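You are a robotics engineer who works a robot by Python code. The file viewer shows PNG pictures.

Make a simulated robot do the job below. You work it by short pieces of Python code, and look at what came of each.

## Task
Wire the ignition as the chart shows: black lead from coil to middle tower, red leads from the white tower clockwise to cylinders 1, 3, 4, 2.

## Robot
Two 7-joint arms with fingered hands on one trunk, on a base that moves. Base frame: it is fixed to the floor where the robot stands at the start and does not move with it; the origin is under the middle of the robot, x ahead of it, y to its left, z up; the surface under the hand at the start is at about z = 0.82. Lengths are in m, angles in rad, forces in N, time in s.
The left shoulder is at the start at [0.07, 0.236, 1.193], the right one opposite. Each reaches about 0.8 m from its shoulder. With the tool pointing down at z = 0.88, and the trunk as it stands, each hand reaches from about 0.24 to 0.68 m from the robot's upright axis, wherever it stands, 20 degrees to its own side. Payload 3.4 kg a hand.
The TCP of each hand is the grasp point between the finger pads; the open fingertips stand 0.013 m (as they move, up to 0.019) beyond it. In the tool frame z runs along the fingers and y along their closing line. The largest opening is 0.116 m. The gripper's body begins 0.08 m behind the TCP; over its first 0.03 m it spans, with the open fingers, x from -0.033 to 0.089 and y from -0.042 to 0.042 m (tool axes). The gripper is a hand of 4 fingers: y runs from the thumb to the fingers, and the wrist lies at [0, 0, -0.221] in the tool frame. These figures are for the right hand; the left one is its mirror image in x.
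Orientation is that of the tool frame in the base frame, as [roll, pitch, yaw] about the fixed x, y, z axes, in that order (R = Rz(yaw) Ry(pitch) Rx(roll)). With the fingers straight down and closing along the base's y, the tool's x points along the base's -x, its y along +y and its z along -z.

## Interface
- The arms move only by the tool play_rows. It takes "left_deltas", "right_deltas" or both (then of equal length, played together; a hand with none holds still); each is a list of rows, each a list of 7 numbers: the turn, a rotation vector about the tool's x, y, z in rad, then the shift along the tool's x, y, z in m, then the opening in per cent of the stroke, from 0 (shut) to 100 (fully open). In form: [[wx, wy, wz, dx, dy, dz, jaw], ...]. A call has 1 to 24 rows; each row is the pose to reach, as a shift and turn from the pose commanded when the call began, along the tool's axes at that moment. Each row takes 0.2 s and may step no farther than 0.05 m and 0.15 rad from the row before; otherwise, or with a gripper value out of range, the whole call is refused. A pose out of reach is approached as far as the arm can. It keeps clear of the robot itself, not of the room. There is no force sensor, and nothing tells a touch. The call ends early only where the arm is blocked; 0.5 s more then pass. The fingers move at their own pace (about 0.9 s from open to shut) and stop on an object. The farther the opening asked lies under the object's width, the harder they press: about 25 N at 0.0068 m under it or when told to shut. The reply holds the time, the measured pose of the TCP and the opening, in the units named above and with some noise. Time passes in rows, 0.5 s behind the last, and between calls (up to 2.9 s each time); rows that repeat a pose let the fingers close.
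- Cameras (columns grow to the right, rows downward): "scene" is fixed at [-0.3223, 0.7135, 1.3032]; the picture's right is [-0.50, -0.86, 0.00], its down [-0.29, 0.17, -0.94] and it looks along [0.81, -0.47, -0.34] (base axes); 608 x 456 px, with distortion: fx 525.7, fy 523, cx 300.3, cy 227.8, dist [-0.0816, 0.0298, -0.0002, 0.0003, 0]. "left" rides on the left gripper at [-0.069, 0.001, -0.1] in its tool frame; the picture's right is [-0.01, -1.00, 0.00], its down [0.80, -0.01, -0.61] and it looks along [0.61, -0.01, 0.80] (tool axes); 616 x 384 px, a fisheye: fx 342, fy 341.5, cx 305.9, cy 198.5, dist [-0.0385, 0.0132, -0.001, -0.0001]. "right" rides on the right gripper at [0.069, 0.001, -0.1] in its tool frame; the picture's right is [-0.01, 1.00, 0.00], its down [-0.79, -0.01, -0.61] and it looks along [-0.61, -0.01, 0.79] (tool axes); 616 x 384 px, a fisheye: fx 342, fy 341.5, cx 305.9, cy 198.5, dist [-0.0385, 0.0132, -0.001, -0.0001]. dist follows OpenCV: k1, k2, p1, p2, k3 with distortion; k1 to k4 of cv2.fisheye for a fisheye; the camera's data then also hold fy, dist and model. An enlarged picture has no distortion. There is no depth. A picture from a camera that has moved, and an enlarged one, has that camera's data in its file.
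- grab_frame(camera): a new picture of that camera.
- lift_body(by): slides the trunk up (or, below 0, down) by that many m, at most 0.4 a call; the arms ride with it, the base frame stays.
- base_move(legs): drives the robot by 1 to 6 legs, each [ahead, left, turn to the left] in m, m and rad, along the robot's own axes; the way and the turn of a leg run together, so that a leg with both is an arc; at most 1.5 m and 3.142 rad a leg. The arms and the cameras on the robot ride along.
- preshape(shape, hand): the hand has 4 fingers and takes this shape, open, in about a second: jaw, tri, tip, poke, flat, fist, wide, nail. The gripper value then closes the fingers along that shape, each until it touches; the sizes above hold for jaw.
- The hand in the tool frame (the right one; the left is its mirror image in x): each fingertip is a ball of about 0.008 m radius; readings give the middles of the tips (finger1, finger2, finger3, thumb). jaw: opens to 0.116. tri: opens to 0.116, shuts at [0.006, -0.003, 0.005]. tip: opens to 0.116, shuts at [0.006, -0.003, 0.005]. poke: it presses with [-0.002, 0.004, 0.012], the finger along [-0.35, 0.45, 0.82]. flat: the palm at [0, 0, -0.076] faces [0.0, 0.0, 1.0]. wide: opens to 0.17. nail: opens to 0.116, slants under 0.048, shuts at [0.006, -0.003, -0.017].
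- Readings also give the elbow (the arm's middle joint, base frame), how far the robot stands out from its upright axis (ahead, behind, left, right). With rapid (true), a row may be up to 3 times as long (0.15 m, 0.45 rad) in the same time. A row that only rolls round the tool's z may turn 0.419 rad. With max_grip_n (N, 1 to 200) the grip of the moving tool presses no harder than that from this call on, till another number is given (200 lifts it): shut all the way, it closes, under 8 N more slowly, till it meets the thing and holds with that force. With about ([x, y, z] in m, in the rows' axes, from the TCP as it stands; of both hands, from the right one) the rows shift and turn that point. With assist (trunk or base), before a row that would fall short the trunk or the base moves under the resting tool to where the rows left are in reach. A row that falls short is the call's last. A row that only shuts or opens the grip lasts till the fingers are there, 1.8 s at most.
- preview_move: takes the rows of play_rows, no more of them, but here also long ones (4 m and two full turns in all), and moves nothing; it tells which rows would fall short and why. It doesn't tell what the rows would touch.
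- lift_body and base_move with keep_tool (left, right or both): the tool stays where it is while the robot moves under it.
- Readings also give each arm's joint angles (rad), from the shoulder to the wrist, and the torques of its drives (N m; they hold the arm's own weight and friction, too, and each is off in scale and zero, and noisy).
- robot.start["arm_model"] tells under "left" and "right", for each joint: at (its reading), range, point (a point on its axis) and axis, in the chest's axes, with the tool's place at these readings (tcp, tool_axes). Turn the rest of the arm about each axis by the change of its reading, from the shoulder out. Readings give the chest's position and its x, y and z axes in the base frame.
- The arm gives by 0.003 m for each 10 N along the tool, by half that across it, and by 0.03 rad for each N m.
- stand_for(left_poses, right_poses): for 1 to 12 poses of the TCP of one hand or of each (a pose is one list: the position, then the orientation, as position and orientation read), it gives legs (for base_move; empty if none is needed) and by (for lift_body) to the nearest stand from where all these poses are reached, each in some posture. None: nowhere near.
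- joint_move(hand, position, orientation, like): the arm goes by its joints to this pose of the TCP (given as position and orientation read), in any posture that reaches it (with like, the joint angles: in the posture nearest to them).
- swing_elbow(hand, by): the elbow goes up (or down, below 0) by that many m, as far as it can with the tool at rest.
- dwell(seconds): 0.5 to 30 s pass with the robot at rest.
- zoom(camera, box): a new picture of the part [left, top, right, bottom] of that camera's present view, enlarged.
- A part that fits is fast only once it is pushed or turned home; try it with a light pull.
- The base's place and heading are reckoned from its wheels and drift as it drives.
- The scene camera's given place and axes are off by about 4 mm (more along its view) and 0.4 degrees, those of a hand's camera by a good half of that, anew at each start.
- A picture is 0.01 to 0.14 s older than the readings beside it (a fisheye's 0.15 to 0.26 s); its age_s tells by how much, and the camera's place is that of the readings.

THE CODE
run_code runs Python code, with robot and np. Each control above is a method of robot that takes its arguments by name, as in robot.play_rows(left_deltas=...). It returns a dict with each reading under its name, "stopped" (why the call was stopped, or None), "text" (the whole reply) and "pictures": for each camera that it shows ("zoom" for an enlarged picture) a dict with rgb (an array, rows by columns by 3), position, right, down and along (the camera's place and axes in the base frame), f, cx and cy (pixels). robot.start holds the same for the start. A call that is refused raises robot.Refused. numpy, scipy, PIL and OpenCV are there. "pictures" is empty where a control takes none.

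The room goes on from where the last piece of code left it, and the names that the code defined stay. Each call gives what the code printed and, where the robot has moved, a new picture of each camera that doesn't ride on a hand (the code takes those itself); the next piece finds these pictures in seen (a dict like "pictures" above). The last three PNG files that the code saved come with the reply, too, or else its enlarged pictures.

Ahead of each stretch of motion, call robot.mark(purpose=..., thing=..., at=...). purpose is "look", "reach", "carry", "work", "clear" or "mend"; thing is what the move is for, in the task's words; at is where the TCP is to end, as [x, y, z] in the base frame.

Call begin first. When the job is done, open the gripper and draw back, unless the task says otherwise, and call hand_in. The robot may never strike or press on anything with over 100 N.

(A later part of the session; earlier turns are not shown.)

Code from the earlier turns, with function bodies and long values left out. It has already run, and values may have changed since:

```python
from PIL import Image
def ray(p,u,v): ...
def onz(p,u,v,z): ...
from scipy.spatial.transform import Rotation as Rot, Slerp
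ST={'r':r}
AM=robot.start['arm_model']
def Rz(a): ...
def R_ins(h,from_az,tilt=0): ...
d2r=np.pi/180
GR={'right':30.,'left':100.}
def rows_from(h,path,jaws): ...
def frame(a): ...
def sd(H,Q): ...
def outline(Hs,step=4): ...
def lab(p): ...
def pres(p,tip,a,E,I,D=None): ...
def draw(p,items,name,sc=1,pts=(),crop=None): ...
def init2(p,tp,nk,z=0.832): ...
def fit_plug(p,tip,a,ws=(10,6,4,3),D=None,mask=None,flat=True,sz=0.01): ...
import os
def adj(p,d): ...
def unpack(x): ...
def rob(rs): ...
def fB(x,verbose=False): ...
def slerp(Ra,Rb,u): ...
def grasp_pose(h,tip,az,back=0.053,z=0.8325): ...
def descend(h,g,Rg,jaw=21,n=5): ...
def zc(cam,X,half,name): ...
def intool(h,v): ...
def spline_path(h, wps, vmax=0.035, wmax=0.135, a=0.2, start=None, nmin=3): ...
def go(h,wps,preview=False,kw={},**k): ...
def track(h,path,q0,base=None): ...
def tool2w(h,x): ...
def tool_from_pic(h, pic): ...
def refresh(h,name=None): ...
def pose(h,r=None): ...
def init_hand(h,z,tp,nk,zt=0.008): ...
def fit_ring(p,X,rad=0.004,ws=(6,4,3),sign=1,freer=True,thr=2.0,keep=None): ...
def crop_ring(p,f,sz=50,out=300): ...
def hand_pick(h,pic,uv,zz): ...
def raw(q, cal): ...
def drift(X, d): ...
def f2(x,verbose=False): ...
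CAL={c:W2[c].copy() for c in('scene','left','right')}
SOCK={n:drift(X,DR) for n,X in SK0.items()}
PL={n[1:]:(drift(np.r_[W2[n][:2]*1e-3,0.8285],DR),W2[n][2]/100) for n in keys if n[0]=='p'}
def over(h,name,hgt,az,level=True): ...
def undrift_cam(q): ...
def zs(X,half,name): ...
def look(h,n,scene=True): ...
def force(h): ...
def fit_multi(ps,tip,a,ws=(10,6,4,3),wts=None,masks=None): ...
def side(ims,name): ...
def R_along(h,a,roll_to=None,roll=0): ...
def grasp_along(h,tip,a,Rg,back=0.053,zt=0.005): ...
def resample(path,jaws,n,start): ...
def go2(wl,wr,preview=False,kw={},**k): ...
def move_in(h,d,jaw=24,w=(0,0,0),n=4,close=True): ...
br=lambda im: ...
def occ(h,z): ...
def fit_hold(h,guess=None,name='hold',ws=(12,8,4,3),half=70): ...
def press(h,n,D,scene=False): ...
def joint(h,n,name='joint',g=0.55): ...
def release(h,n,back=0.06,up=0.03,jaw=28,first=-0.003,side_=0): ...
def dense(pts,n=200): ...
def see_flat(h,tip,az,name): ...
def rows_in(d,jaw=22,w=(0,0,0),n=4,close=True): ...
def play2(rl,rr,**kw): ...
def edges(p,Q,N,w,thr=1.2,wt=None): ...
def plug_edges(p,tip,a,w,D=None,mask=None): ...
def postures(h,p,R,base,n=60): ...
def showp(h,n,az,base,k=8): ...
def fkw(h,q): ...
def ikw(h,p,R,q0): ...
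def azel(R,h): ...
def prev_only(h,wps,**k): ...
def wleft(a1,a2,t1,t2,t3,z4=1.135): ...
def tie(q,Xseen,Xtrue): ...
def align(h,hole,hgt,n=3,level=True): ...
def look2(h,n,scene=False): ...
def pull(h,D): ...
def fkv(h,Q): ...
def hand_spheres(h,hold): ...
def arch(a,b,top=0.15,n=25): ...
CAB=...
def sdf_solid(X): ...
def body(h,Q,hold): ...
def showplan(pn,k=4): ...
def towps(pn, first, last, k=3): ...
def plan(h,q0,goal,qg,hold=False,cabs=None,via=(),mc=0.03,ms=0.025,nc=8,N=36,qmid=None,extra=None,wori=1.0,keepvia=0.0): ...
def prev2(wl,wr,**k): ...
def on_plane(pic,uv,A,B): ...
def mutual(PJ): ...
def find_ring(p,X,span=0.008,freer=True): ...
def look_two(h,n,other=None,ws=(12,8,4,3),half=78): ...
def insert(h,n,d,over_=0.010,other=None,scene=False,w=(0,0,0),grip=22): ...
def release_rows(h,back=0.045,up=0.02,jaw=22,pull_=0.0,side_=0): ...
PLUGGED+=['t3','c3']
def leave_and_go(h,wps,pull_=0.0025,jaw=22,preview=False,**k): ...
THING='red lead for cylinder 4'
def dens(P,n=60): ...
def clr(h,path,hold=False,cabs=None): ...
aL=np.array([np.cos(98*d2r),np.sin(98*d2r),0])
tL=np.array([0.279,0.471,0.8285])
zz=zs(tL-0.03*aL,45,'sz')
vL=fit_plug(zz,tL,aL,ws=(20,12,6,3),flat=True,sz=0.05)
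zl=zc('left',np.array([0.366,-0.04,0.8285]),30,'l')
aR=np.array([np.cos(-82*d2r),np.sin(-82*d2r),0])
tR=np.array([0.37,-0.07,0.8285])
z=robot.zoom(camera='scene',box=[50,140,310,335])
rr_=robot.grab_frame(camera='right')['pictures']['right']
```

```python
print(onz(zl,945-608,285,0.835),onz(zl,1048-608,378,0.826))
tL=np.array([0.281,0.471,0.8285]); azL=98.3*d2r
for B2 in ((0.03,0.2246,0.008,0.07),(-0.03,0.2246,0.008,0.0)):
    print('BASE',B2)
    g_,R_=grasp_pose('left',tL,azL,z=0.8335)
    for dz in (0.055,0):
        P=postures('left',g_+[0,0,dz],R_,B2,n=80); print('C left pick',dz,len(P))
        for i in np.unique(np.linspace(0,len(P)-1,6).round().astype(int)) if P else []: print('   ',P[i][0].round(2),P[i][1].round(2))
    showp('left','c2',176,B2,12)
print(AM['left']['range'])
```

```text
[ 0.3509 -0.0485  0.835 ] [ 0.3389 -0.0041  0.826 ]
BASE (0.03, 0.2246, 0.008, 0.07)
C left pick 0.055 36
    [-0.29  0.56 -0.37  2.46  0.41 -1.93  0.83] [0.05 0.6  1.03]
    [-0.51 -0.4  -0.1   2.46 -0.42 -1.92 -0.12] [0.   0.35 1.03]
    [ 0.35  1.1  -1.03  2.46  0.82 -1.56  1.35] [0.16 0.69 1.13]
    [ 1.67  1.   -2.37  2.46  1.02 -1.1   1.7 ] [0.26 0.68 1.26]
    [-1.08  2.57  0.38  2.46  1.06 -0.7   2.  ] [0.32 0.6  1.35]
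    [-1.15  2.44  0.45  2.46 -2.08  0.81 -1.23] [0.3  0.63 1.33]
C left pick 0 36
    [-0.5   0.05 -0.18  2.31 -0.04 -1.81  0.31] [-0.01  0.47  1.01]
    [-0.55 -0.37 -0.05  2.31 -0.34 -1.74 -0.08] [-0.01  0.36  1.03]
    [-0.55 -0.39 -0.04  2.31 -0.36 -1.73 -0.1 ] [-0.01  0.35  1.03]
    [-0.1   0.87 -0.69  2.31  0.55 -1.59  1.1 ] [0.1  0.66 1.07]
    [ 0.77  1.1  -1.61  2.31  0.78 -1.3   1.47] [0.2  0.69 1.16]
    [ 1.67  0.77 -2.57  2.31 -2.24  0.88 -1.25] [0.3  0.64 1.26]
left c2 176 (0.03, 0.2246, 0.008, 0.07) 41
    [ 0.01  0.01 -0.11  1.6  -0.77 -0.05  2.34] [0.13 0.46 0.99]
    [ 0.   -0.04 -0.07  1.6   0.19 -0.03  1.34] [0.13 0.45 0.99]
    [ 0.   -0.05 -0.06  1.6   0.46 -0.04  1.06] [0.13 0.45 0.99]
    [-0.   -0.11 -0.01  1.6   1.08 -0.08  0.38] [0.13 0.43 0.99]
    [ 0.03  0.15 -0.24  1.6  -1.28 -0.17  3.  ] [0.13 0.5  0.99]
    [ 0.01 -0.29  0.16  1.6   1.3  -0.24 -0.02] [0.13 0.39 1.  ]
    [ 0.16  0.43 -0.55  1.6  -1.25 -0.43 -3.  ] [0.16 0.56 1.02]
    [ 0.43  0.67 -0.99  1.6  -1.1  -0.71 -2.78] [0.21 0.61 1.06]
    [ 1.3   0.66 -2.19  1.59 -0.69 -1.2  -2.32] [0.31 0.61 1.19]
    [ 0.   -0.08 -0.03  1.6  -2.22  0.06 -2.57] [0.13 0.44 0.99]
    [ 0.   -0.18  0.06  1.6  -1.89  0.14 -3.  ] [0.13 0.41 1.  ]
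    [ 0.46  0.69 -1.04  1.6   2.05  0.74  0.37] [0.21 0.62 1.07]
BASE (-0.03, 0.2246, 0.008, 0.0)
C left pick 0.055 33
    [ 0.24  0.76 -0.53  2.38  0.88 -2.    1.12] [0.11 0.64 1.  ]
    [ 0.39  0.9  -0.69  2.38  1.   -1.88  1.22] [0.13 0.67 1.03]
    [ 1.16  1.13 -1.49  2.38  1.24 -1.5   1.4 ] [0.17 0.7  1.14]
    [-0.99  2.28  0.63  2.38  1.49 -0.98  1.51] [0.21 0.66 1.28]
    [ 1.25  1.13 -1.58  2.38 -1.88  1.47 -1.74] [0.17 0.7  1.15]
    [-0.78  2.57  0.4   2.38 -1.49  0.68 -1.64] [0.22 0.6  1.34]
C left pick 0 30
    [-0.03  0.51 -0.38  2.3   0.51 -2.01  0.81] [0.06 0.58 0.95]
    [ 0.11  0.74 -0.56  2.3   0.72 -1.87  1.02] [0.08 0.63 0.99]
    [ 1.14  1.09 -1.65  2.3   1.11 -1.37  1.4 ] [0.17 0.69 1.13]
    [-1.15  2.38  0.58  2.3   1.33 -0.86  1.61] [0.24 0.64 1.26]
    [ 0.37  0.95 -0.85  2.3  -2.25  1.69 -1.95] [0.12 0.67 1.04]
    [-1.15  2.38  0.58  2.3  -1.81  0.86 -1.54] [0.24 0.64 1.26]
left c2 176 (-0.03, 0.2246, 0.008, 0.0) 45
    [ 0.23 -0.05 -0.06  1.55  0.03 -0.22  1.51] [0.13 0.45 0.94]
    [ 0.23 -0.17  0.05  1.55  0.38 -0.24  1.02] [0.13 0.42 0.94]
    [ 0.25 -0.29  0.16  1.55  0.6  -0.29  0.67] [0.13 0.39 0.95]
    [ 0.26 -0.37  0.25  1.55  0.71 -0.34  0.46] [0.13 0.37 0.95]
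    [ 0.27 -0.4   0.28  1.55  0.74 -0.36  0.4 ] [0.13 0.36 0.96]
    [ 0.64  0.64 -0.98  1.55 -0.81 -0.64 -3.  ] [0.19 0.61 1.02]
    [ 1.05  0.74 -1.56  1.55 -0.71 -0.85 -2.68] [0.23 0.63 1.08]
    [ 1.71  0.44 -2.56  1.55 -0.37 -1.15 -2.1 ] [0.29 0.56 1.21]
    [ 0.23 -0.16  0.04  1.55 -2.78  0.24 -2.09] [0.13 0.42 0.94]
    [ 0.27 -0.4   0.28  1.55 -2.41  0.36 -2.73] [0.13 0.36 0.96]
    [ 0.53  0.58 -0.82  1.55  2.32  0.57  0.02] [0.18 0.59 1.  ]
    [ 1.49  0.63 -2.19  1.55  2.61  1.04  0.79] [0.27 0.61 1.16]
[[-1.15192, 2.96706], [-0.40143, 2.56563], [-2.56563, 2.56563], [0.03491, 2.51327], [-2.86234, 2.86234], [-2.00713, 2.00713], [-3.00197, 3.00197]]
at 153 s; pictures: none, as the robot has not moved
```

```python
tR=np.array([0.354,-0.063,0.8285]); azR=-76*d2r
for dz in (0.07,0.0,-0.04):
  for az in (-100,-115,-130,-145,-160):
    t=np.array([-0.053,0,0.006]); Ri=R_ins('right',az*d2r); pi_=SOCK['t2']+[0,0,0.009]-Ri@t
    T=track('right',[(pi_,Ri)]*2+[(pi_-[0,0,0.02],Ri),(pi_-[0,0,0.037],Ri)],[0.1,0.4,-0.75,1.9,-2.0,0.4,-2.3],(0.035,0.2249,0.008,dz)); print(dz,az,T[1][0].round(2),T[-1][0].round(2),round(T[-1][1],4),T[-1][2].round(2))
for dz in (0.07,0.0,-0.04):
    t=np.array([0.053,0,0.006]); Ri=R_ins('left',176*d2r); pi_=SOCK['c2']+[0,0,0.009]-Ri@t
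    T=track('left',[(pi_,Ri)]*2+[(pi_-[0,0,0.02],Ri),(pi_-[0,0,0.037],Ri)],[0.1,0.1,-0.2,1.7,0,-0.4,1.5],(0.035,0.2249,0.008,dz)); print(dz,T[1][0].round(2),T[-1][0].round(2),round(T[-1][1],4),T[-1][2].round(2))
```

```text
0.07 -100 [ 0.18  0.32 -0.56  1.69 -1.3   0.82 -3.  ] [-0.07 -0.17 -0.07  1.61 -1.83  1.3  -3.  ] 0.062 [0.11 0.04 0.99]
0.07 -115 [ 0.17  0.5  -0.8   1.88 -1.28  0.29 -2.96] [-0.05  0.26 -0.53  1.78 -1.49  0.56 -3.  ] 0.0156 [ 0.12 -0.07  1.  ]
0.07 -130 [-0.09  0.31 -0.68  1.98 -2.27  0.18 -2.25] [ 0.02  0.41 -0.84  1.86 -2.17 -0.01 -2.26] 0.0 [ 0.13 -0.1   1.01]
0.07 -145 [-0.37 -0.03 -0.59  2.   -2.79  0.15 -2.14] [-0.32  0.03 -0.61  1.88 -2.75  0.03 -2.12] 0.0 [ 0.04 -0.    1.  ]
0.07 -160 [-0.59 -0.36 -0.57  1.92 -2.86 -0.03 -2.43] [-0.52 -0.29 -0.55  1.8  -2.82 -0.14 -2.38] 0.0 [-0.    0.08  1.03]
0.0 -100 [ 0.37  0.52 -0.74  1.87 -1.22  0.62 -2.78] [ 0.31  0.47 -0.72  1.79 -1.18  0.66 -2.93] 0.0 [ 0.2  -0.12  0.96]
0.0 -115 [ 0.18  0.47 -0.69  2.06 -1.84  0.4  -2.33] [ 0.16  0.48 -0.73  1.97 -1.6   0.34 -2.62] 0.0001 [ 0.16 -0.12  0.95]
0.0 -130 [-0.11  0.2  -0.6   2.17 -2.53  0.44 -2.02] [-0.1   0.28 -0.65  2.08 -2.46  0.29 -2.07] 0.0 [ 0.1  -0.07  0.93]
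0.0 -145 [-0.43 -0.19 -0.58  2.19 -2.86  0.4  -2.21] [-0.41 -0.11 -0.57  2.09 -2.79  0.27 -2.21] 0.0 [0.02 0.03 0.94]
0.0 -160 [-0.66 -0.4  -0.63  2.11 -2.86  0.12 -2.51] [-0.64 -0.4  -0.6   2.01 -2.86  0.05 -2.49] 0.0044 [-0.02  0.11  0.98]
-0.04 -100 [ 0.42  0.52 -0.7   1.95 -1.34  0.63 -2.58] [ 0.34  0.49 -0.69  1.88 -1.29  0.66 -2.74] 0.0 [ 0.21 -0.12  0.93]
-0.04 -115 [ 0.19  0.42 -0.62  2.14 -2.01  0.53 -2.14] [ 0.16  0.46 -0.67  2.07 -1.85  0.43 -2.33] 0.0 [ 0.17 -0.12  0.91]
-0.04 -130 [-0.08  0.15 -0.58  2.26 -2.62  0.58 -1.93] [-0.1   0.21 -0.6   2.18 -2.56  0.44 -1.99] 0.0 [ 0.1  -0.05  0.88]
-0.04 -145 [-0.49 -0.36 -0.59  2.27 -2.86  0.56 -2.36] [-0.47 -0.26 -0.56  2.19 -2.76  0.43 -2.38] 0.0 [0.01 0.07 0.91]
-0.04 -160 [-0.68 -0.4  -0.67  2.2  -2.86  0.19 -2.52] [-0.66 -0.4  -0.64  2.12 -2.86  0.12 -2.51] 0.019 [-0.03  0.11  0.95]
0.07 [-0.   -0.03 -0.08  1.72 -0.04 -0.15  1.58] [-0.   -0.03 -0.08  1.59 -0.04 -0.02  1.58] 0.0 [0.13 0.45 0.99]
0.0 [ 0.04 -0.03 -0.09  1.9  -0.04 -0.37  1.58] [ 0.01 -0.03 -0.09  1.81 -0.04 -0.25  1.58] 0.0 [0.13 0.45 0.92]
-0.04 [ 0.09 -0.03 -0.09  1.98 -0.04 -0.51  1.58] [ 0.04 -0.03 -0.09  1.91 -0.04 -0.38  1.58] 0.0 [0.14 0.45 0.88]
at 153 s; pictures: none, as the robot has not moved
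```

```python
CAB['4']=arch('t4','c4',0.165); CAB['3']=arch('t3','c3',0.165)
CAB['K']=dens([(0.488,0.5,0.992),(0.49,0.515,1.04),(0.495,0.54,1.055),(0.50,0.575,1.03),(0.505,0.58,0.99),(0.505,0.54,0.96),(0.50,0.47,0.97),(0.497,0.39,1.01),(0.496,0.34,1.025),(0.496,0.33,0.992)],25)
CAB['Kup']=arch('mid','coil',0.15)
gL,RL=grasp_pose('left',tL,azL,z=0.8335); gR,RR=grasp_pose('right',tR,azR,z=0.8335)
off=np.array([0.06,0.0005,0.055]); hL=gL+off; hR=gR+off
pl,Rl=pose('left'); pr,Rr_=pose('right'); ql=np.array(ST['r']['left_joint angles']); qr=np.array(ST['r']['right_joint angles'])
wl=[(pl+[0.002,0.008,0.06],Rl,22),(np.array([0.53,0.425,1.15]),slerp(Rl,RL,0.03),22),(np.array([0.48,0.445,1.205]),slerp(Rl,RL,0.15),24),(np.array([0.39,0.445,1.15]),slerp(Rl,RL,0.5),26),(np.array([0.355,0.428,1.0]),slerp(Rl,RL,0.85),28),(hL,RL,28)]
path,_=spline_path('left',wl); print(clr('left',path)); T=track('left',path,ql)
for t_,(p_,R_) in list(zip(T,path))[::2]+[(T[-1],path[-1])]: print(p_.round(3),t_[0].round(2),round(t_[1],4),t_[2].round(2))
go('left',wl,preview=True)
wr=[(pr-Rr_[:,2]*0.012,Rr_,22),(pr-Rr_[:,2]*0.06+[0,0,0.008],Rr_,22),(np.array([0.55,0.11,0.985]),slerp(Rr_,RR,0.35),24),(np.array([0.45,0.02,0.935]),slerp(Rr_,RR,0.8),28),(hR,RR,28)]
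path,_=spline_path('right',wr); print(clr('right',path)); T=track('right',path,qr)
for t_,(p_,R_) in list(zip(T,path))[::2]+[(T[-1],path[-1])]: print(p_.round(3),t_[0].round(2),round(t_[1],4),t_[2].round(2))
go('right',wr,preview=True)
```

```text
(['K', '1', '3', '4', 'Kup'], array([[ 15,  18,  28,  48,  78, 111, 143, 171, 191, 186, 177, 168, 159, 147, 130, 112,  95,  82,  73,  67,  61,  59,  57,  54],
       [ -6,   2,  14,  26,  37,  58,  84, 103, 124, 133, 127, 119, 112, 105,  94,  86,  81,  81,  76,  80,  88,  94,  96,  96],
       [ 26,  25,  22,  18,  -2,  -9, -10,  21,  51,  65,  76,  87,  90,  89,  85,  81,  79,  76,  74,  74,  79,  83,  83,  83],
       [ 35,  36,  37,  38,  39,  43,  53,  75, 101, 114, 125, 132, 134, 132, 126, 120, 115, 112, 111, 111, 116, 121, 125, 125],
       [ 78,  79,  82,  85,  89,  95, 107, 127, 149, 159, 169, 173, 175, 173, 167, 159, 153, 148, 145, 145, 147, 145, 145, 144],
       [ 19,  18,  15,   7,  -7, -10,   0,  17,  31,  32,  34,  38,  40,  43,  47,  55,  66,  74,  81,  79,  79,  81,  84,  84]]))
[0.534 0.407 1.012] [ 1.49  0.56 -2.31  0.71 -2.72 -1.86 -0.57] 0.0001 [0.34 0.59 1.16]
[0.535 0.411 1.04 ] [ 1.57  0.61 -2.32  0.79 -2.73 -1.84 -0.53] 0.0 [0.34 0.6  1.18]
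[0.535 0.418 1.096] [ 1.72  0.68 -2.33  0.92 -2.74 -1.82 -0.44] 0.0 [0.33 0.62 1.21]
[0.526 0.428 1.162] [ 1.94  0.78 -2.35  1.07 -2.78 -1.77 -0.3 ] 0.0 [0.3  0.64 1.25]
[0.481 0.445 1.205] [ 2.32  0.9  -2.57  1.33 -2.86 -1.68 -0.18] 0.0077 [0.25 0.67 1.3 ]
[0.432 0.445 1.189] [ 2.34  0.8  -2.57  1.31 -2.86 -1.68 -0.1 ] 0.093 [0.26 0.65 1.32]
[0.395 0.445 1.157] [ 2.36  0.69 -2.57  1.36 -2.86 -1.6  -0.01] 0.1717 [0.27 0.63 1.34]
[0.374 0.441 1.108] [ 2.97  0.25 -2.57  2.28 -2.86 -0.72  0.31] 0.2115 [0.17 0.52 1.46]
[0.36  0.433 1.043] [ 2.97 -0.04 -2.57  2.51 -2.86 -0.33  0.37] 0.1699 [0.17 0.44 1.46]
[0.353 0.426 0.976] [ 2.97 -0.26 -2.57  2.51 -2.86 -0.29  0.46] 0.1223 [0.17 0.38 1.45]
[0.349 0.421 0.92 ] [ 2.93 -0.4  -2.57  2.51 -2.86 -0.23  0.52] 0.0966 [0.18 0.34 1.43]
[0.349 0.419 0.892] [ 2.88 -0.4  -2.57  2.51 -2.86 -0.19  0.53] 0.0937 [0.19 0.34 1.43]
[0.349 0.419 0.889] [ 2.87 -0.4  -2.57  2.51 -2.86 -0.18  0.54] 0.0941 [0.19 0.34 1.43]
24 rows: left hand would fall short: row 9, 10, 11, 12, 13, 14, 15, 16, 17, 18, 19, 20, 21, 22, 23, 24 (row 9: joint 3, 5 at its end (1 is at the shoulder); short by 0.008 m and 0.035 rad; another posture of the arm reaches the last pose; with assist the robot looks for a place from which the rows are in reach)
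left fingertips at the last pose, as now bent (base frame): [[0.373, 0.404, 0.884], [0.367, 0.442, 0.884], [0.326, 0.436, 0.884], [0.331, 0.398, 0.884]]
(['K', '1', '3', '4', 'Kup'], array([[ -2,   5,  14,  18,  33,  55,  75,  94, 111, 129, 127, 121, 113, 104,  95,  84,  72,  62,  56,  54],
       [121, 119, 119, 125, 139, 154, 167, 178, 188, 201, 216, 232, 249, 263, 262, 262, 263, 265, 267, 268],
       [156, 154, 154, 158, 169, 182, 194, 206, 216, 227, 240, 254, 269, 273, 273, 274, 275, 277, 278, 279],
       [ 55,  66,  84, 112, 143, 167, 187, 200, 213, 228, 245, 262, 279, 284, 287, 291, 296, 299, 302, 303],
       [  3,  10,  27,  56,  87, 109, 126, 143, 161, 178, 195, 213, 229, 236, 241, 246, 252, 256, 259, 261],
       [121, 119, 119, 124, 139, 154, 167, 178, 188, 201, 216, 232, 249, 256, 257, 259, 262, 265, 267, 268]]))
[0.673 0.249 0.979] [ 0.51  0.25 -0.63  1.38 -1.41  0.3  -2.8 ] 0.0001 [ 0.26 -0.06  0.97]
[0.65  0.224 0.983] [ 0.45  0.37 -0.63  1.53 -1.44  0.28 -2.7 ] 0.0 [ 0.24 -0.09  0.97]
[0.608 0.176 0.987] [ 0.38  0.64 -0.65  1.77 -1.5   0.29 -2.51] 0.0001 [ 0.21 -0.16  0.99]
[0.579 0.141 0.986] [ 0.46  0.88 -0.68  1.9  -1.57  0.47 -2.34] 0.0001 [ 0.21 -0.21  1.04]
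[0.552 0.112 0.985] [ 0.55  1.01 -0.69  1.97 -1.57  0.71 -2.31] 0.0 [ 0.21 -0.23  1.07]
[0.519 0.079 0.978] [ 0.63  1.12 -0.71  2.03 -1.56  0.94 -2.34] 0.0 [ 0.2  -0.25  1.1 ]
[0.487 0.05  0.96 ] [ 0.69  1.16 -0.76  2.07 -1.6   1.16 -2.37] 0.0 [ 0.2  -0.25  1.11]
[0.454 0.023 0.938] [ 0.74  1.17 -0.82  2.12 -1.69  1.36 -2.4 ] 0.0 [ 0.2  -0.25  1.12]
[0.422 0.001 0.91 ] [ 0.76  1.16 -0.91  2.19 -1.82  1.52 -2.41] 0.0 [ 0.21 -0.25  1.11]
[ 0.403 -0.01   0.891] [ 0.75  1.14 -0.98  2.21 -1.92  1.6  -2.41] 0.0 [ 0.21 -0.25  1.11]
[ 0.401 -0.011  0.889] [ 0.75  1.14 -0.99  2.22 -1.93  1.61 -2.41] 0.0 [ 0.21 -0.25  1.11]
20 rows: every row is in reach
right fingertips at the last pose, as now bent (base frame): [[0.41, 0.008, 0.887], [0.423, -0.028, 0.888], [0.397, -0.035, 0.888], [0.392, 0.002, 0.886]]
at 153 s; pictures: scene
```

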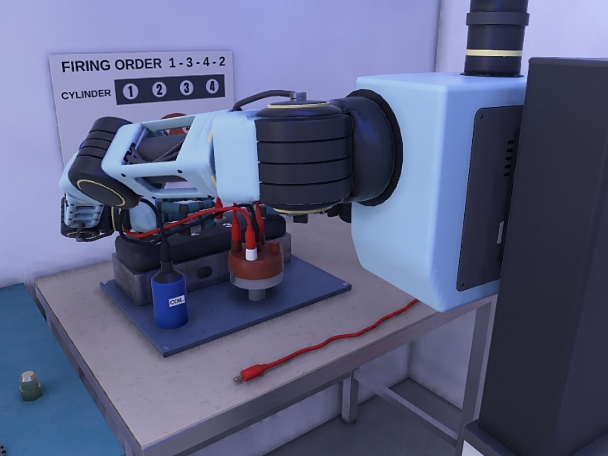

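```python
pnL=plan('left',ql,(hL,RL),[1.25,1.13,-1.58,2.38,-1.88,1.47,-1.74],False,['K','1','3','Kup'],via=[(0.2,np.array([0.535,0.425,1.13]),Rl,1.0),(0.35,np.array([0.54,0.45,1.2]),None,0.5)],keepvia=0.3,nc=9)
showplan(pnL,2)
wl=towps(pnL,pl,(hL,RL),3); go('left',wl,preview=True)
```

```text
left cost 11.23 clear solid 0.013 cable -0.008 end err 0.0002
   [0.533 0.408 1.011] (-110, 0, 0) [ 1.49  0.57 -2.32  0.73 -2.73 -1.86 -0.58] [0.34 0.59 1.16] 0.013 -0.008
   [0.549 0.46  1.066] (-104, -1, -1) [ 1.59  0.69 -2.28  0.72 -2.74 -1.88 -0.45] [0.33 0.62 1.18] 0.047 0.006
   [0.553 0.486 1.113] (-101, 0, -1) [ 1.68  0.78 -2.24  0.77 -2.75 -1.88 -0.35] [0.31 0.64 1.2 ] 0.095 0.023
   [0.556 0.499 1.151] (-99, 1, 0) [ 1.76  0.84 -2.22  0.82 -2.74 -1.85 -0.28] [0.3  0.65 1.22] 0.133 0.031
   [0.564 0.507 1.184] (-96, 2, 1) [ 1.82  0.87 -2.21  0.82 -2.72 -1.82 -0.23] [0.29 0.66 1.23] 0.161 0.047
   [0.574 0.516 1.212] (-91, 4, 2) [ 1.86  0.9  -2.19  0.84 -2.7  -1.76 -0.19] [0.28 0.66 1.23] 0.167 0.072
   [0.58  0.529 1.237] (-84, 8, 3) [ 1.9   1.01 -2.13  0.95 -2.7  -1.62 -0.18] [0.26 0.68 1.24] 0.184 0.099
   [0.574 0.542 1.257] (-76, 13, 3) [ 1.93  1.19 -2.04  1.18 -2.72 -1.41 -0.19] [0.22 0.71 1.23] 0.195 0.12
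   [0.554 0.531 1.249] (-70, 15, 3) [ 1.91  1.39 -1.99  1.49 -2.75 -1.17 -0.26] [0.18 0.73 1.21] 0.212 0.107
   [0.519 0.48  1.184] (-67, 14, 1) [ 1.83  1.51 -2.03  1.8  -2.74 -0.99 -0.44] [0.14 0.73 1.19] 0.131 0.025
   [0.45  0.401 1.083] (-70, 10, -6) [ 1.67  1.53 -2.19  2.07 -2.68 -0.87 -0.72] [0.14 0.74 1.18] 0.053 0.007
   [0.364 0.334 1.01 ] (-71, 6, -15) [ 1.51  1.47 -2.37  2.27 -2.55 -0.75 -1.04] [0.15 0.73 1.17] 0.053 0.057
   [0.313 0.295 0.959] (-71, -4, -19) [ 1.42  1.38 -2.45  2.39 -2.35 -0.54 -1.33] [0.16 0.73 1.16] 0.081 0.102
   [0.309 0.283 0.91 ] (-74, -20, -17) [ 1.43  1.31 -2.41  2.41 -2.1  -0.22 -1.55] [0.19 0.72 1.16] 0.056 0.119
   [0.324 0.294 0.88 ] (-80, -37, -13) [ 1.51  1.24 -2.31  2.39 -1.88  0.16 -1.67] [0.21 0.71 1.17] 0.028 0.106
   [0.336 0.319 0.874] (-85, -52, -9) [ 1.63  1.19 -2.24  2.38 -1.77  0.5  -1.71] [0.22 0.71 1.19] 0.026 0.091
   [0.34  0.355 0.876] (-89, -67, -5) [ 1.75  1.14 -2.23  2.4  -1.76  0.8  -1.68] [0.24 0.7  1.2 ] 0.033 0.086
   [0.346 0.398 0.883] (-86, -82, -1) [ 1.84  1.07 -2.23  2.4  -1.77  1.06 -1.65] [0.25 0.69 1.22] 0.045 0.084
   [0.349 0.419 0.888] (-59, -90, 0) [ 1.88  1.02 -2.23  2.39 -1.76  1.19 -1.65] [0.26 0.69 1.23] 0.053 0.083
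44 rows: every row is in reach
left fingertips at the last pose, as now bent (base frame): [[0.373, 0.404, 0.884], [0.367, 0.442, 0.884], [0.326, 0.436, 0.884], [0.331, 0.398, 0.884]]
at 153 s; pictures: scene
```

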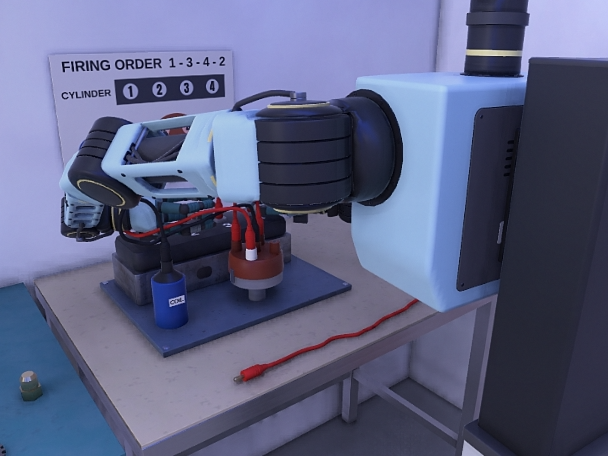

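```python
THING='red lead for cylinder 2'
pl,Rl=pose('left'); pr,Rr_=pose('right'); GR['right']=22
wr=[(pr-Rr_[:,2]*0.012,Rr_,22),(pr-Rr_[:,2]*0.06+[0,0,0.008],Rr_,22),(np.array([0.55,0.11,0.985]),slerp(Rr_,RR,0.35),24),(np.array([0.45,0.02,0.935]),slerp(Rr_,RR,0.8),28),(hR,RR,28)]
pR,jR=spline_path('right',wr); pR=[(pr,Rr_)]*2+pR; jR=[12,22]+jR
Rl2=R_ins('left',80*d2r)
wl=[(pl+[0.001,0.004,0.07],Rl,22),(np.array([0.55,0.43,1.18]),Rl2,22)]
pLp,jL=spline_path('left',wl,vmax=0.02); n=len(pR); print(len(pLp),n)
pLp+= [pLp[-1]]*(n-len(pLp)); jL+=[22]*(n-len(jL))
rowsL=rows_from('left',pLp,jL); rowsR=rows_from('right',pR,jR)
t=robot.preview_move(left_deltas=rowsL,right_deltas=rowsR)['text']; print(t)
if 'every row' in t:
    robot.mark(purpose='reach',thing=THING,at=gR.tolist())
    r=play2(rowsL,rowsR); print(r['stopped'],r['left_position'],r['right_position'],r['left_joint angles'],r['right_joint angles'])
    z=robot.zoom(camera='scene',box=[50,110,330,320]); Image.fromarray(z['pictures']['zoom']['rgb']).resize((1216,912),Image.LANCZOS).save('sz.png')
    l=robot.grab_frame(camera='left')['pictures']['left']; Image.fromarray(l['rgb']).resize((1232,768),Image.LANCZOS).save('l.png')
    rr_=robot.grab_frame(camera='right')['pictures']['right']; Image.fromarray(rr_['rgb']).resize((1232,768),Image.LANCZOS).save('r.png')
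```

```text
11 22
every row is in reach
left fingertips at the last pose, as now bent (base frame): [[0.569, 0.421, 1.201], [0.569, 0.421, 1.163], [0.528, 0.428, 1.163], [0.528, 0.428, 1.201]]
right fingertips at the last pose, as now bent (base frame): [[0.41, 0.008, 0.887], [0.423, -0.028, 0.888], [0.397, -0.035, 0.888], [0.392, 0.002, 0.886]]
None [0.5486, 0.4294, 1.1811] [0.4026, -0.0138, 0.8938] [1.944, 0.841, -2.299, 1.101, -2.731, -1.648, -0.272] [0.735, 1.138, -0.953, 2.22, -1.927, 1.63, -2.416]
at 158 s; pictures: scene, sz.png, l.png, r.png
```

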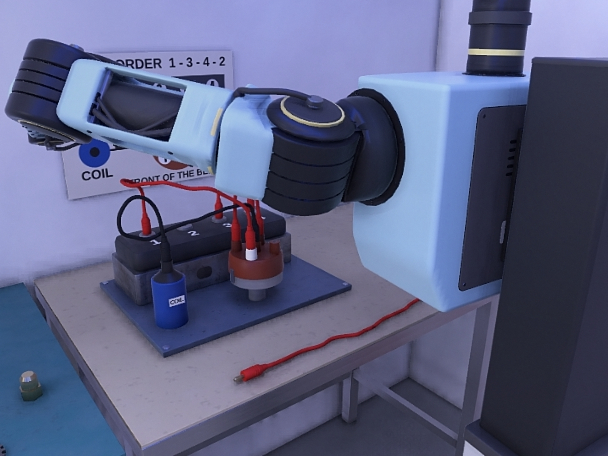

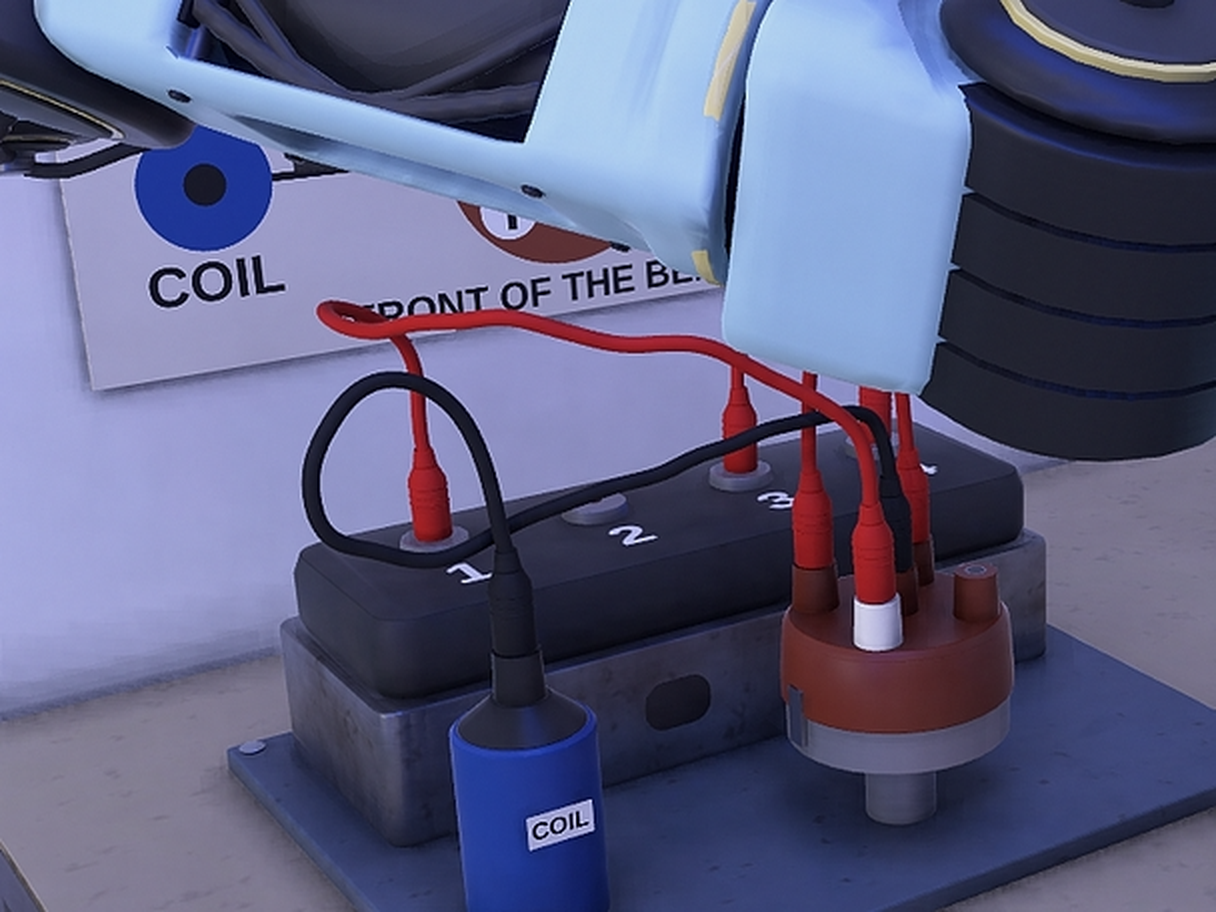

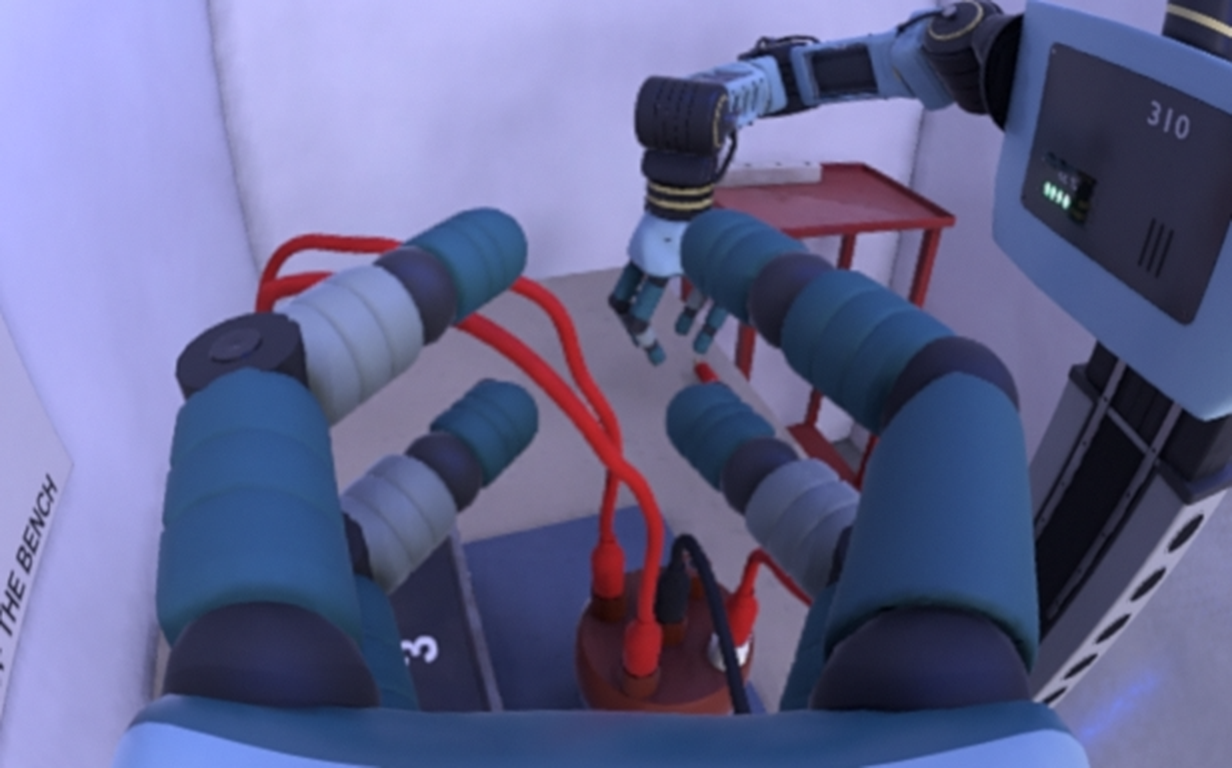

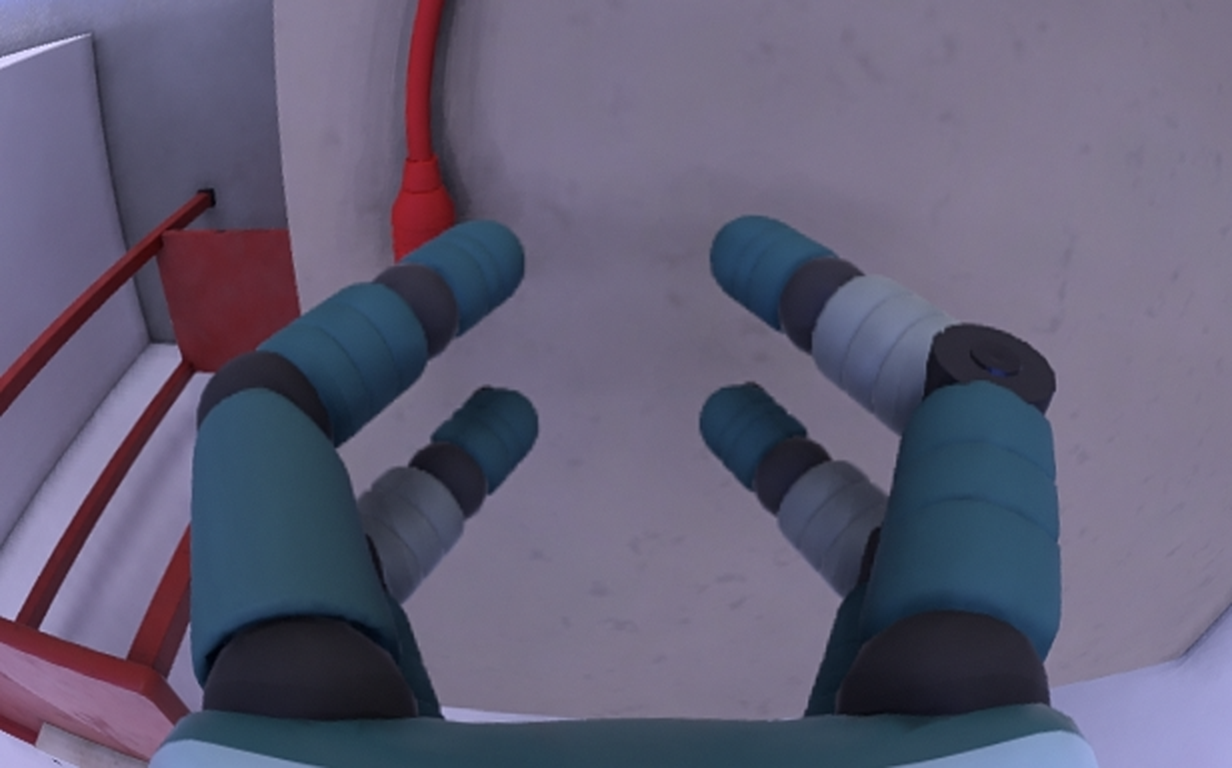

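```python
zq=undrift_cam(adj(z['pictures']['zoom'],CAL['scene'])); print(zq['rgb'].shape)
def onx(q,u,v,x): o,d=ray(q,u,v); return o+d*(x-o[0])/d[0]
k=zq['rgb'].shape[1]/1216
CAB['1']=dens([onx(zq,u*k,v*k,x) for u,v,x in ((872,505,0.468),(862,440,0.469),(780,385,0.472),(700,345,0.478),(600,342,0.485),(490,318,0.50),(380,328,0.525),(325,315,0.57),(345,305,0.61),(400,345,0.64),(422,450,0.648))],25)
CAB['K']=dens([onx(zq,u*k,v*k,x) for u,v,x in ((505,550,0.488),(485,460,0.489),(440,395,0.492),(385,380,0.497),(325,430,0.505),(310,490,0.51),(350,548,0.513),(430,558,0.51),(520,522,0.503),(680,465,0.497),(800,420,0.495),(860,412,0.495),(890,470,0.496))],25)
del CAB['Kup']; print(CAB['1'][::3].round(3)); print(CAB['K'][::3].round(3))
def margin(h,q): rg=np.array(AM[h]['range']); return np.minimum(q-rg[:,0],rg[:,1]-q)
t=np.array([0.053,0,0.006]); Ri=R_ins('left',175*d2r); pi_=SOCK['c2']+[0,0,-0.028]-Ri@t
for bx,by in ((-0.03,0.2246),(-0.03,0.18),(-0.03,0.14),(-0.06,0.16)):
    Bq=(bx,by,0.008,0); P=[p for p in postures('left',pi_,Ri,Bq,n=150) if p[0][4]+p[0][6]<-2.0]; P.sort(key=lambda x:x[1][1]+x[1][2])
    sh=np.array([bx+0.07,by+0.236,1.196]); print(Bq,'pick d',np.linalg.norm(gL+[0,0,0.221]-sh).round(3),np.linalg.norm(gL+[0,0,0.276]-sh).round(3))
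    for i in np.unique(np.linspace(0,len(P)-1,9).round().astype(int)): print('   ',P[i][0].round(2),P[i][1].round(2),margin('left',P[i][0]).min().round(2))
    for az in (-105,-120):
        tt=np.array([-0.053,0,0.006]); Rr2=R_ins('right',az*d2r); p2=SOCK['t2']+[0,0,0.009]-Rr2@tt
        T=track('right',[(p2,Rr2)]*2+[(p2-[0,0,0.02],Rr2),(p2-[0,0,0.037],Rr2)],[0.2,0.4,-0.7,1.9,-1.8,0.4,-2.4],(bx+0.005,by,0.008,0)); print('  R',az,T[1][0].round(2),T[-1][0].round(2),round(T[-1][1],4),T[-1][2].round(2))
```

```text
(454, 608, 3)
[[0.468 0.352 0.99 ]
 [0.471 0.375 1.034]
 [0.478 0.418 1.065]
 [0.489 0.469 1.074]
 [0.513 0.515 1.079]
 [0.557 0.54  1.074]
 [0.606 0.529 1.066]
 [0.64  0.5   1.037]
 [0.648 0.493 0.985]]
[[0.488 0.501 0.991]
 [0.49  0.512 1.042]
 [0.501 0.55  1.053]
 [0.511 0.562 1.008]
 [0.509 0.52  0.987]
 [0.501 0.469 1.001]
 [0.497 0.418 1.013]
 [0.495 0.366 1.023]
 [0.496 0.331 0.994]]
(-0.03, 0.2246, 0.008, 0) pick d 0.289 0.267
    [ 0.28 -0.4   0.3   1.54 -2.35  0.38 -2.8 ] [0.14 0.36 0.96] 0.0
    [ 0.27 -0.39  0.29  1.54 -2.36  0.37 -2.77] [0.13 0.37 0.96] 0.01
    [ 0.24 -0.22  0.11  1.54 -2.55  0.27 -2.38] [0.13 0.41 0.94] 0.18
    [ 0.23 -0.12  0.01  1.54 -2.77  0.23 -2.05] [0.13 0.43 0.94] 0.09
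    [ 0.23 -0.08 -0.02  1.54 -2.86  0.22 -1.92] [0.13 0.44 0.94] 0.0
    [ 0.63  0.65 -0.98  1.54 -0.83 -0.61 -2.98] [0.19 0.61 1.02] 0.02
    [ 1.14  0.74 -1.7   1.54 -0.7  -0.87 -2.59] [0.24 0.63 1.1 ] 0.41
    [ 1.5   0.63 -2.21  1.54 -0.55 -1.03 -2.32] [0.27 0.61 1.16] 0.35
    [ 1.64  0.52 -2.43  1.54 -0.46 -1.1  -2.18] [0.28 0.58 1.19] 0.13
  R -105 [ 0.43  0.39 -0.67  1.7  -1.29  0.65 -2.77] [ 0.38  0.35 -0.65  1.61 -1.24  0.69 -2.92] 0.0 [ 0.16 -0.09  0.96]
  R -120 [ 0.27  0.36 -0.66  1.9  -1.88  0.41 -2.32] [ 0.25  0.38 -0.7   1.81 -1.64  0.34 -2.58] 0.0001 [ 0.13 -0.09  0.95]
(-0.03, 0.18, 0.008, 0) pick d 0.286 0.263
    [ 0.34 -0.4   0.46  1.54 -2.27  0.52 -2.91] [0.15 0.32 0.96] 0.0
    [ 0.29 -0.3   0.34  1.54 -2.28  0.44 -2.78] [0.14 0.34 0.95] 0.1
    [ 0.23  0.01  0.04  1.54 -2.58  0.25 -2.13] [0.13 0.42 0.93] 0.29
    [ 0.23  0.08 -0.04  1.54 -2.77  0.21 -1.84] [0.13 0.44 0.94] 0.09
    [ 0.23  0.1  -0.06  1.54 -2.83  0.21 -1.76] [0.13 0.44 0.94] 0.03
    [ 0.51  0.68 -0.79  1.54 -0.87 -0.47 -3.  ] [0.16 0.57 1.01] 0.0
    [ 0.72  0.79 -1.12  1.54 -0.86 -0.61 -2.78] [0.18 0.59 1.05] 0.22
    [ 1.    0.85 -1.5   1.54 -0.81 -0.74 -2.59] [0.21 0.6  1.09] 0.41
    [ 1.68  0.6  -2.51  1.54 -0.54 -1.06 -2.08] [0.27 0.56 1.2 ] 0.06
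  R -105 [ 0.49  0.3  -0.75  1.64 -1.37  0.58 -2.73] [ 0.43  0.25 -0.72  1.55 -1.3   0.62 -2.9 ] 0.0 [ 0.18 -0.1   0.96]
  R -120 [ 0.31  0.24 -0.72  1.82 -2.07  0.39 -2.2 ] [ 0.34  0.3  -0.82  1.73 -1.84  0.25 -2.4 ] 0.0002 [ 0.15 -0.12  0.95]
(-0.03, 0.14, 0.008, 0) pick d 0.289 0.267
    [ 0.41 -0.39  0.6   1.53 -2.24  0.63 -2.98] [0.16 0.29 0.97] 0.01
    [ 0.38 -0.35  0.55  1.53 -2.23  0.6  -2.94] [0.16 0.3  0.96] 0.05
    [ 0.27 -0.12  0.28  1.53 -2.21  0.41 -2.65] [0.14 0.35 0.94] 0.29
    [ 0.24  0.28 -0.11  1.53 -2.82  0.17 -1.59] [0.13 0.45 0.95] 0.04
    [ 0.43  0.7  -0.64  1.53 -0.9  -0.35 -3.  ] [0.15 0.54 1.  ] 0.0
    [ 0.48  0.75 -0.73  1.53 -0.92 -0.39 -2.91] [0.15 0.55 1.01] 0.09
    [ 0.74  0.88 -1.14  1.53 -0.93 -0.56 -2.64] [0.18 0.57 1.06] 0.36
    [ 1.19  0.92 -1.76  1.53 -0.85 -0.75 -2.38] [0.21 0.58 1.12] 0.63
    [ 1.65  0.72 -2.46  1.53 -0.67 -0.98 -2.06] [0.25 0.55 1.19] 0.11
  R -105 [ 0.52  0.19 -0.79  1.56 -1.46  0.55 -2.69] [ 0.45  0.14 -0.76  1.47 -1.38  0.59 -2.88] 0.0 [ 0.18 -0.11  0.96]
  R -120 [ 0.34  0.13 -0.77  1.74 -2.2   0.38 -2.13] [ 0.38  0.2  -0.88  1.65 -2.02  0.22 -2.26] 0.0001 [ 0.16 -0.13  0.95]
(-0.06, 0.16, 0.008, 0) pick d 0.313 0.293
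    [ 0.47 -0.36  0.55  1.38 -2.22  0.53 -3.  ] [0.15 0.32 0.97] 0.0
    [ 0.38 -0.15  0.27  1.38 -2.21  0.36 -2.72] [0.13 0.36 0.95] 0.25
    [ 0.35  0.11 -0.02  1.38 -2.49  0.19 -2.11] [0.13 0.43 0.95] 0.38
    [ 0.36  0.21 -0.13  1.38 -2.86  0.15 -1.61] [0.13 0.45 0.95] 0.0
    [ 0.56  0.62 -0.73  1.38 -0.93 -0.35 -2.96] [0.15 0.54 1.01] 0.04
    [ 0.76  0.74 -1.08  1.38 -0.93 -0.5  -2.7 ] [0.17 0.56 1.05] 0.3
    [ 1.07  0.8  -1.56  1.38 -0.86 -0.66 -2.46] [0.19 0.57 1.09] 0.54
    [ 1.32  0.77 -1.94  1.38 -0.77 -0.78 -2.29] [0.21 0.57 1.13] 0.63
    [ 1.6   0.62 -2.41  1.38 -0.62 -0.93 -2.05] [0.24 0.54 1.18] 0.15
  R -105 [ 0.57  0.19 -0.75  1.46 -1.34  0.61 -2.8 ] [ 0.52  0.15 -0.71  1.36 -1.28  0.65 -2.96] 0.0 [ 0.17 -0.1   0.97]
  R -120 [ 0.42  0.17 -0.75  1.66 -1.98  0.37 -2.28] [ 0.43  0.21 -0.83  1.57 -1.7   0.27 -2.54] 0.0001 [ 0.15 -0.11  0.96]
at 158 s; pictures: none, as the robot has not moved
```

```python
import copy
R_SAVE=ST['r']; pl,Rl=pose('left'); ql=np.array(R_SAVE['left_joint angles'])
def hyp(db):
    rr=dict(R_SAVE); rr['chest position']=list(np.array(R_SAVE['chest position'])+db); ST['r']=rr
def prev_seq(h,poses,db):
    p0,R0=pose(h); rows=[]; wprev=np.zeros(3)
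    for p,R in poses:
        rows.append([*map(float,Rot.from_matrix(R0.T@R).as_rotvec()),*map(float,R0.T@(p-db-p0)),22])
    return robot.preview_move(**{h+'_deltas':rows})['text'].split('\n')[0]
db=np.array([-0.06,-0.045,0]); hyp(db)
hL=gL+[0,0,0.055]
pn1=plan('left',ql,(hL,RL),[1.25,1.13,-1.58,2.38,-1.88,1.47,-1.74],False,['K','1','3'],nc=7,mc=0.025)
showplan(pn1,3); ST['r']=R_SAVE
```

```text
left cost 1.04 clear solid 0.027 cable 0.024 end err 0.0
   [0.486 0.383 1.184] (-101, 0, 0) [ 1.94  0.84 -2.3   1.1  -2.73 -1.65 -0.27] [0.23 0.61 1.25] 0.142 0.042
   [0.465 0.355 1.158] (-93, 2, 3) [ 1.99  1.01 -2.31  1.45 -2.75 -1.35 -0.41] [0.19 0.64 1.25] 0.115 0.027
   [0.446 0.327 1.13 ] (-85, 1, 5) [ 2.02  1.14 -2.36  1.73 -2.75 -1.06 -0.55] [0.17 0.66 1.24] 0.093 0.025
   [0.431 0.303 1.099] (-78, -2, 7) [ 2.04  1.22 -2.4   1.95 -2.72 -0.78 -0.7 ] [0.15 0.67 1.23] 0.083 0.028
   [0.418 0.283 1.064] (-71, -7, 9) [ 2.02  1.27 -2.43  2.12 -2.66 -0.51 -0.86] [0.14 0.67 1.22] 0.055 0.028
   [0.407 0.274 1.027] (-65, -15, 11) [ 1.99  1.29 -2.45  2.24 -2.57 -0.25 -1.04] [0.13 0.67 1.22] 0.033 0.025
   [0.396 0.276 0.991] (-60, -24, 12) [ 1.97  1.28 -2.44  2.32 -2.43 -0.01 -1.21] [0.13 0.67 1.21] 0.027 0.031
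   [0.386 0.288 0.96 ] (-57, -35, 13) [ 1.97  1.27 -2.43  2.37 -2.26  0.22 -1.39] [0.14 0.67 1.22] 0.027 0.04
   [0.372 0.307 0.934] (-55, -46, 13) [ 1.98  1.26 -2.41  2.39 -2.09  0.44 -1.54] [0.14 0.67 1.22] 0.036 0.049
   [0.354 0.333 0.915] (-55, -58, 11) [ 1.99  1.25 -2.39  2.39 -1.94  0.65 -1.67] [0.14 0.67 1.22] 0.042 0.063
   [0.332 0.363 0.901] (-56, -70, 7) [ 1.99  1.25 -2.36  2.39 -1.84  0.87 -1.76] [0.14 0.67 1.22] 0.058 0.085
   [0.307 0.396 0.892] (-57, -82, 3) [ 1.99  1.23 -2.35  2.4  -1.79  1.07 -1.82] [0.15 0.67 1.22] 0.054 0.114
   [0.289 0.419 0.888] (-62, -90, 0) [ 1.99  1.22 -2.36  2.4  -1.77  1.2  -1.84] [0.15 0.66 1.22] 0.053 0.132
at 158 s; pictures: none, as the robot has not moved
```

```python
def trial(db,qgs,qpick0=None):
    hyp(db); out=[]
    pn1=plan('left',ql,(hL,RL),[1.25,1.13,-1.58,2.38,-1.88,1.47,-1.74],False,['K','1','3'],nc=7,mc=0.025)
    qp,_=ikw('left',gL,RL,pn1['Q'][-1]); t=np.array([0.053,0,0.006]); Ri=R_ins('left',175*d2r); pc=SOCK['c2']+[0,0,0.009]-Ri@t
    H=np.array([pc[0]-0.02,pc[1]+0.003,1.15])
    for qg in qgs:
        qH,e=ikw('left',H,Ri,qg); print('qH',qH.round(2),e)
        pn3=plan('left',qp,(H,Ri),qH,True,['K','1','3'],nc=8,mc=0.02); showplan(pn3,4)
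        seq=[(pn1['P'][i],pn1['R'][i]) for i in (6,12,17,22,26,30,35)]+[(gL,RL)]+[(pn3['P'][i],pn3['R'][i]) for i in (3,6,9,12,15,18,21,24,27,31,35)]+[(pc+[0,0,0.07],Ri),(pc,Ri),(pc-[0,0,0.037],Ri)]
        print(prev_seq('left',seq,db)); out.append(pn3)
    ST['r']=R_SAVE; return pn1,out
pn1,o3=trial(np.array([-0.06,-0.045,0]),[[1.2,0.85,-1.5,1.7,-0.81,-0.74,-2.59],[0.4,0.0,0.04,1.9,-2.6,0.7,-2.0]])
```

```text
left cost 1.04 clear solid 0.027 cable 0.024 end err 0.0
qH [ 1.48  1.08 -1.61  1.93 -0.18 -0.77 -3.  ] 5.012002745888992e-06
left cost 17.46 clear solid -0.001 cable -0.008 end err 0.0
   [0.289 0.418 0.834] (-67, -90, 0) [ 1.84  1.12 -2.42  2.31 -1.91  1.05 -1.77] [0.18 0.65 1.21] -0.001 0.124
   [0.316 0.42  0.858] (-80, -85, 0) [ 1.85  1.22 -2.31  2.26 -1.78  1.05 -1.87] [0.15 0.66 1.21] 0.019 0.105
   [0.331 0.415 0.898] (-75, -78, -1) [ 1.87  1.34 -2.19  2.27 -1.64  1.08 -1.91] [0.12 0.68 1.21] 0.053 0.095
   [0.332 0.398 0.965] (-60, -69, 2) [ 1.97  1.51 -2.08  2.41 -1.57  1.11 -1.85] [0.08 0.69 1.2 ] 0.088 0.086
   [0.419 0.407 0.986] (-39, -54, 17) [ 1.86  1.49 -1.98  2.29 -1.72  0.84 -1.93] [0.09 0.69 1.2 ] 0.035 0.02
   [0.518 0.424 0.977] (-33, -33, 39) [ 1.6   1.38 -1.93  2.02 -1.93  0.29 -2.17] [0.12 0.68 1.19] 0.021 0.004
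   [0.501 0.406 1.071] (-36, -7, 41) [ 1.62  1.54 -1.95  2.16 -1.73 -0.15 -2.32] [0.07 0.69 1.19] 0.052 0.003
   [0.467 0.399 1.192] (-30, 13, 19) [ 1.81  1.67 -2.01  2.4  -1.19 -0.41 -2.46] [0.04 0.69 1.18] 0.153 0.066
   [0.552 0.41  1.186] (-18, 8, 6) [ 1.85  1.36 -2.02  2.2  -0.59 -0.62 -2.71] [0.12 0.68 1.21] 0.139 0.03
   [0.632 0.416 1.15 ] (-5, 0, 0) [ 1.79  1.05 -1.98  1.93 -0.21 -0.79 -2.8 ] [0.2  0.64 1.22] 0.121 0.01
every row is in reach
qH [ 0.49 -0.4   0.34  1.93 -2.86  0.87 -2.27] 0.004640966137241273
left cost 18.87 clear solid -0.001 cable -0.008 end err 0.0001
   [0.289 0.418 0.834] (-67, -90, 0) [ 1.84  1.12 -2.42  2.31 -1.91  1.05 -1.77] [0.18 0.65 1.21] -0.001 0.124
   [0.298 0.423 0.888] (-82, -79, 1) [ 1.67  1.46 -2.03  2.36 -1.72  1.14 -2.17] [0.1  0.68 1.19] 0.044 0.132
   [0.31  0.437 0.945] (-72, -70, 7) [ 1.49  1.64 -1.66  2.38 -1.51  1.15 -2.48] [0.05 0.69 1.19] 0.095 0.118
   [0.363 0.442 0.988] (-72, -64, 11) [ 1.13  1.56 -1.16  2.19 -1.31  1.18 -2.72] [0.07 0.69 1.19] 0.069 0.063
   [0.488 0.428 0.971] (-38, -45, 36) [ 0.52  1.32 -0.64  2.05 -1.77  0.79 -2.61] [0.1  0.68 1.13] 0.014 -0.007
   [0.524 0.421 1.024] (-27, -10, 61) [-0.05  1.14 -0.22  2.11 -2.6   0.21 -2.14] [0.06 0.66 1.08] 0.029 -0.007
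   [0.5   0.39  1.179] (-31, 2, 52) [-0.01  1.28  0.01  2.31 -2.64  0.23 -1.64] [0.07 0.68 1.12] 0.127 0.045
   [0.481 0.383 1.256] (-26, -1, 33) [ 0.3   1.28  0.02  2.41 -2.33  0.62 -1.42] [0.09 0.68 1.13] 0.212 0.097
   [0.56  0.404 1.206] (-17, 3, 16) [ 0.34  0.57 -0.04  2.2  -2.6   0.78 -1.65] [0.14 0.56 0.99] 0.104 0.036
   [0.632 0.417 1.15 ] (-5, 0, 0) [ 0.44 -0.18  0.18  1.93 -2.9   0.83 -1.98] [0.18 0.37 0.96] 0.079 0.011
left hand would fall short: row 19 (row 19: the arm would meet the robot's body; short by 0.014 m and 0.052 rad; another posture of the arm reaches the last pose; with assist the robot looks for a place from which the rows are in reach)
at 158 s; pictures: scene
```

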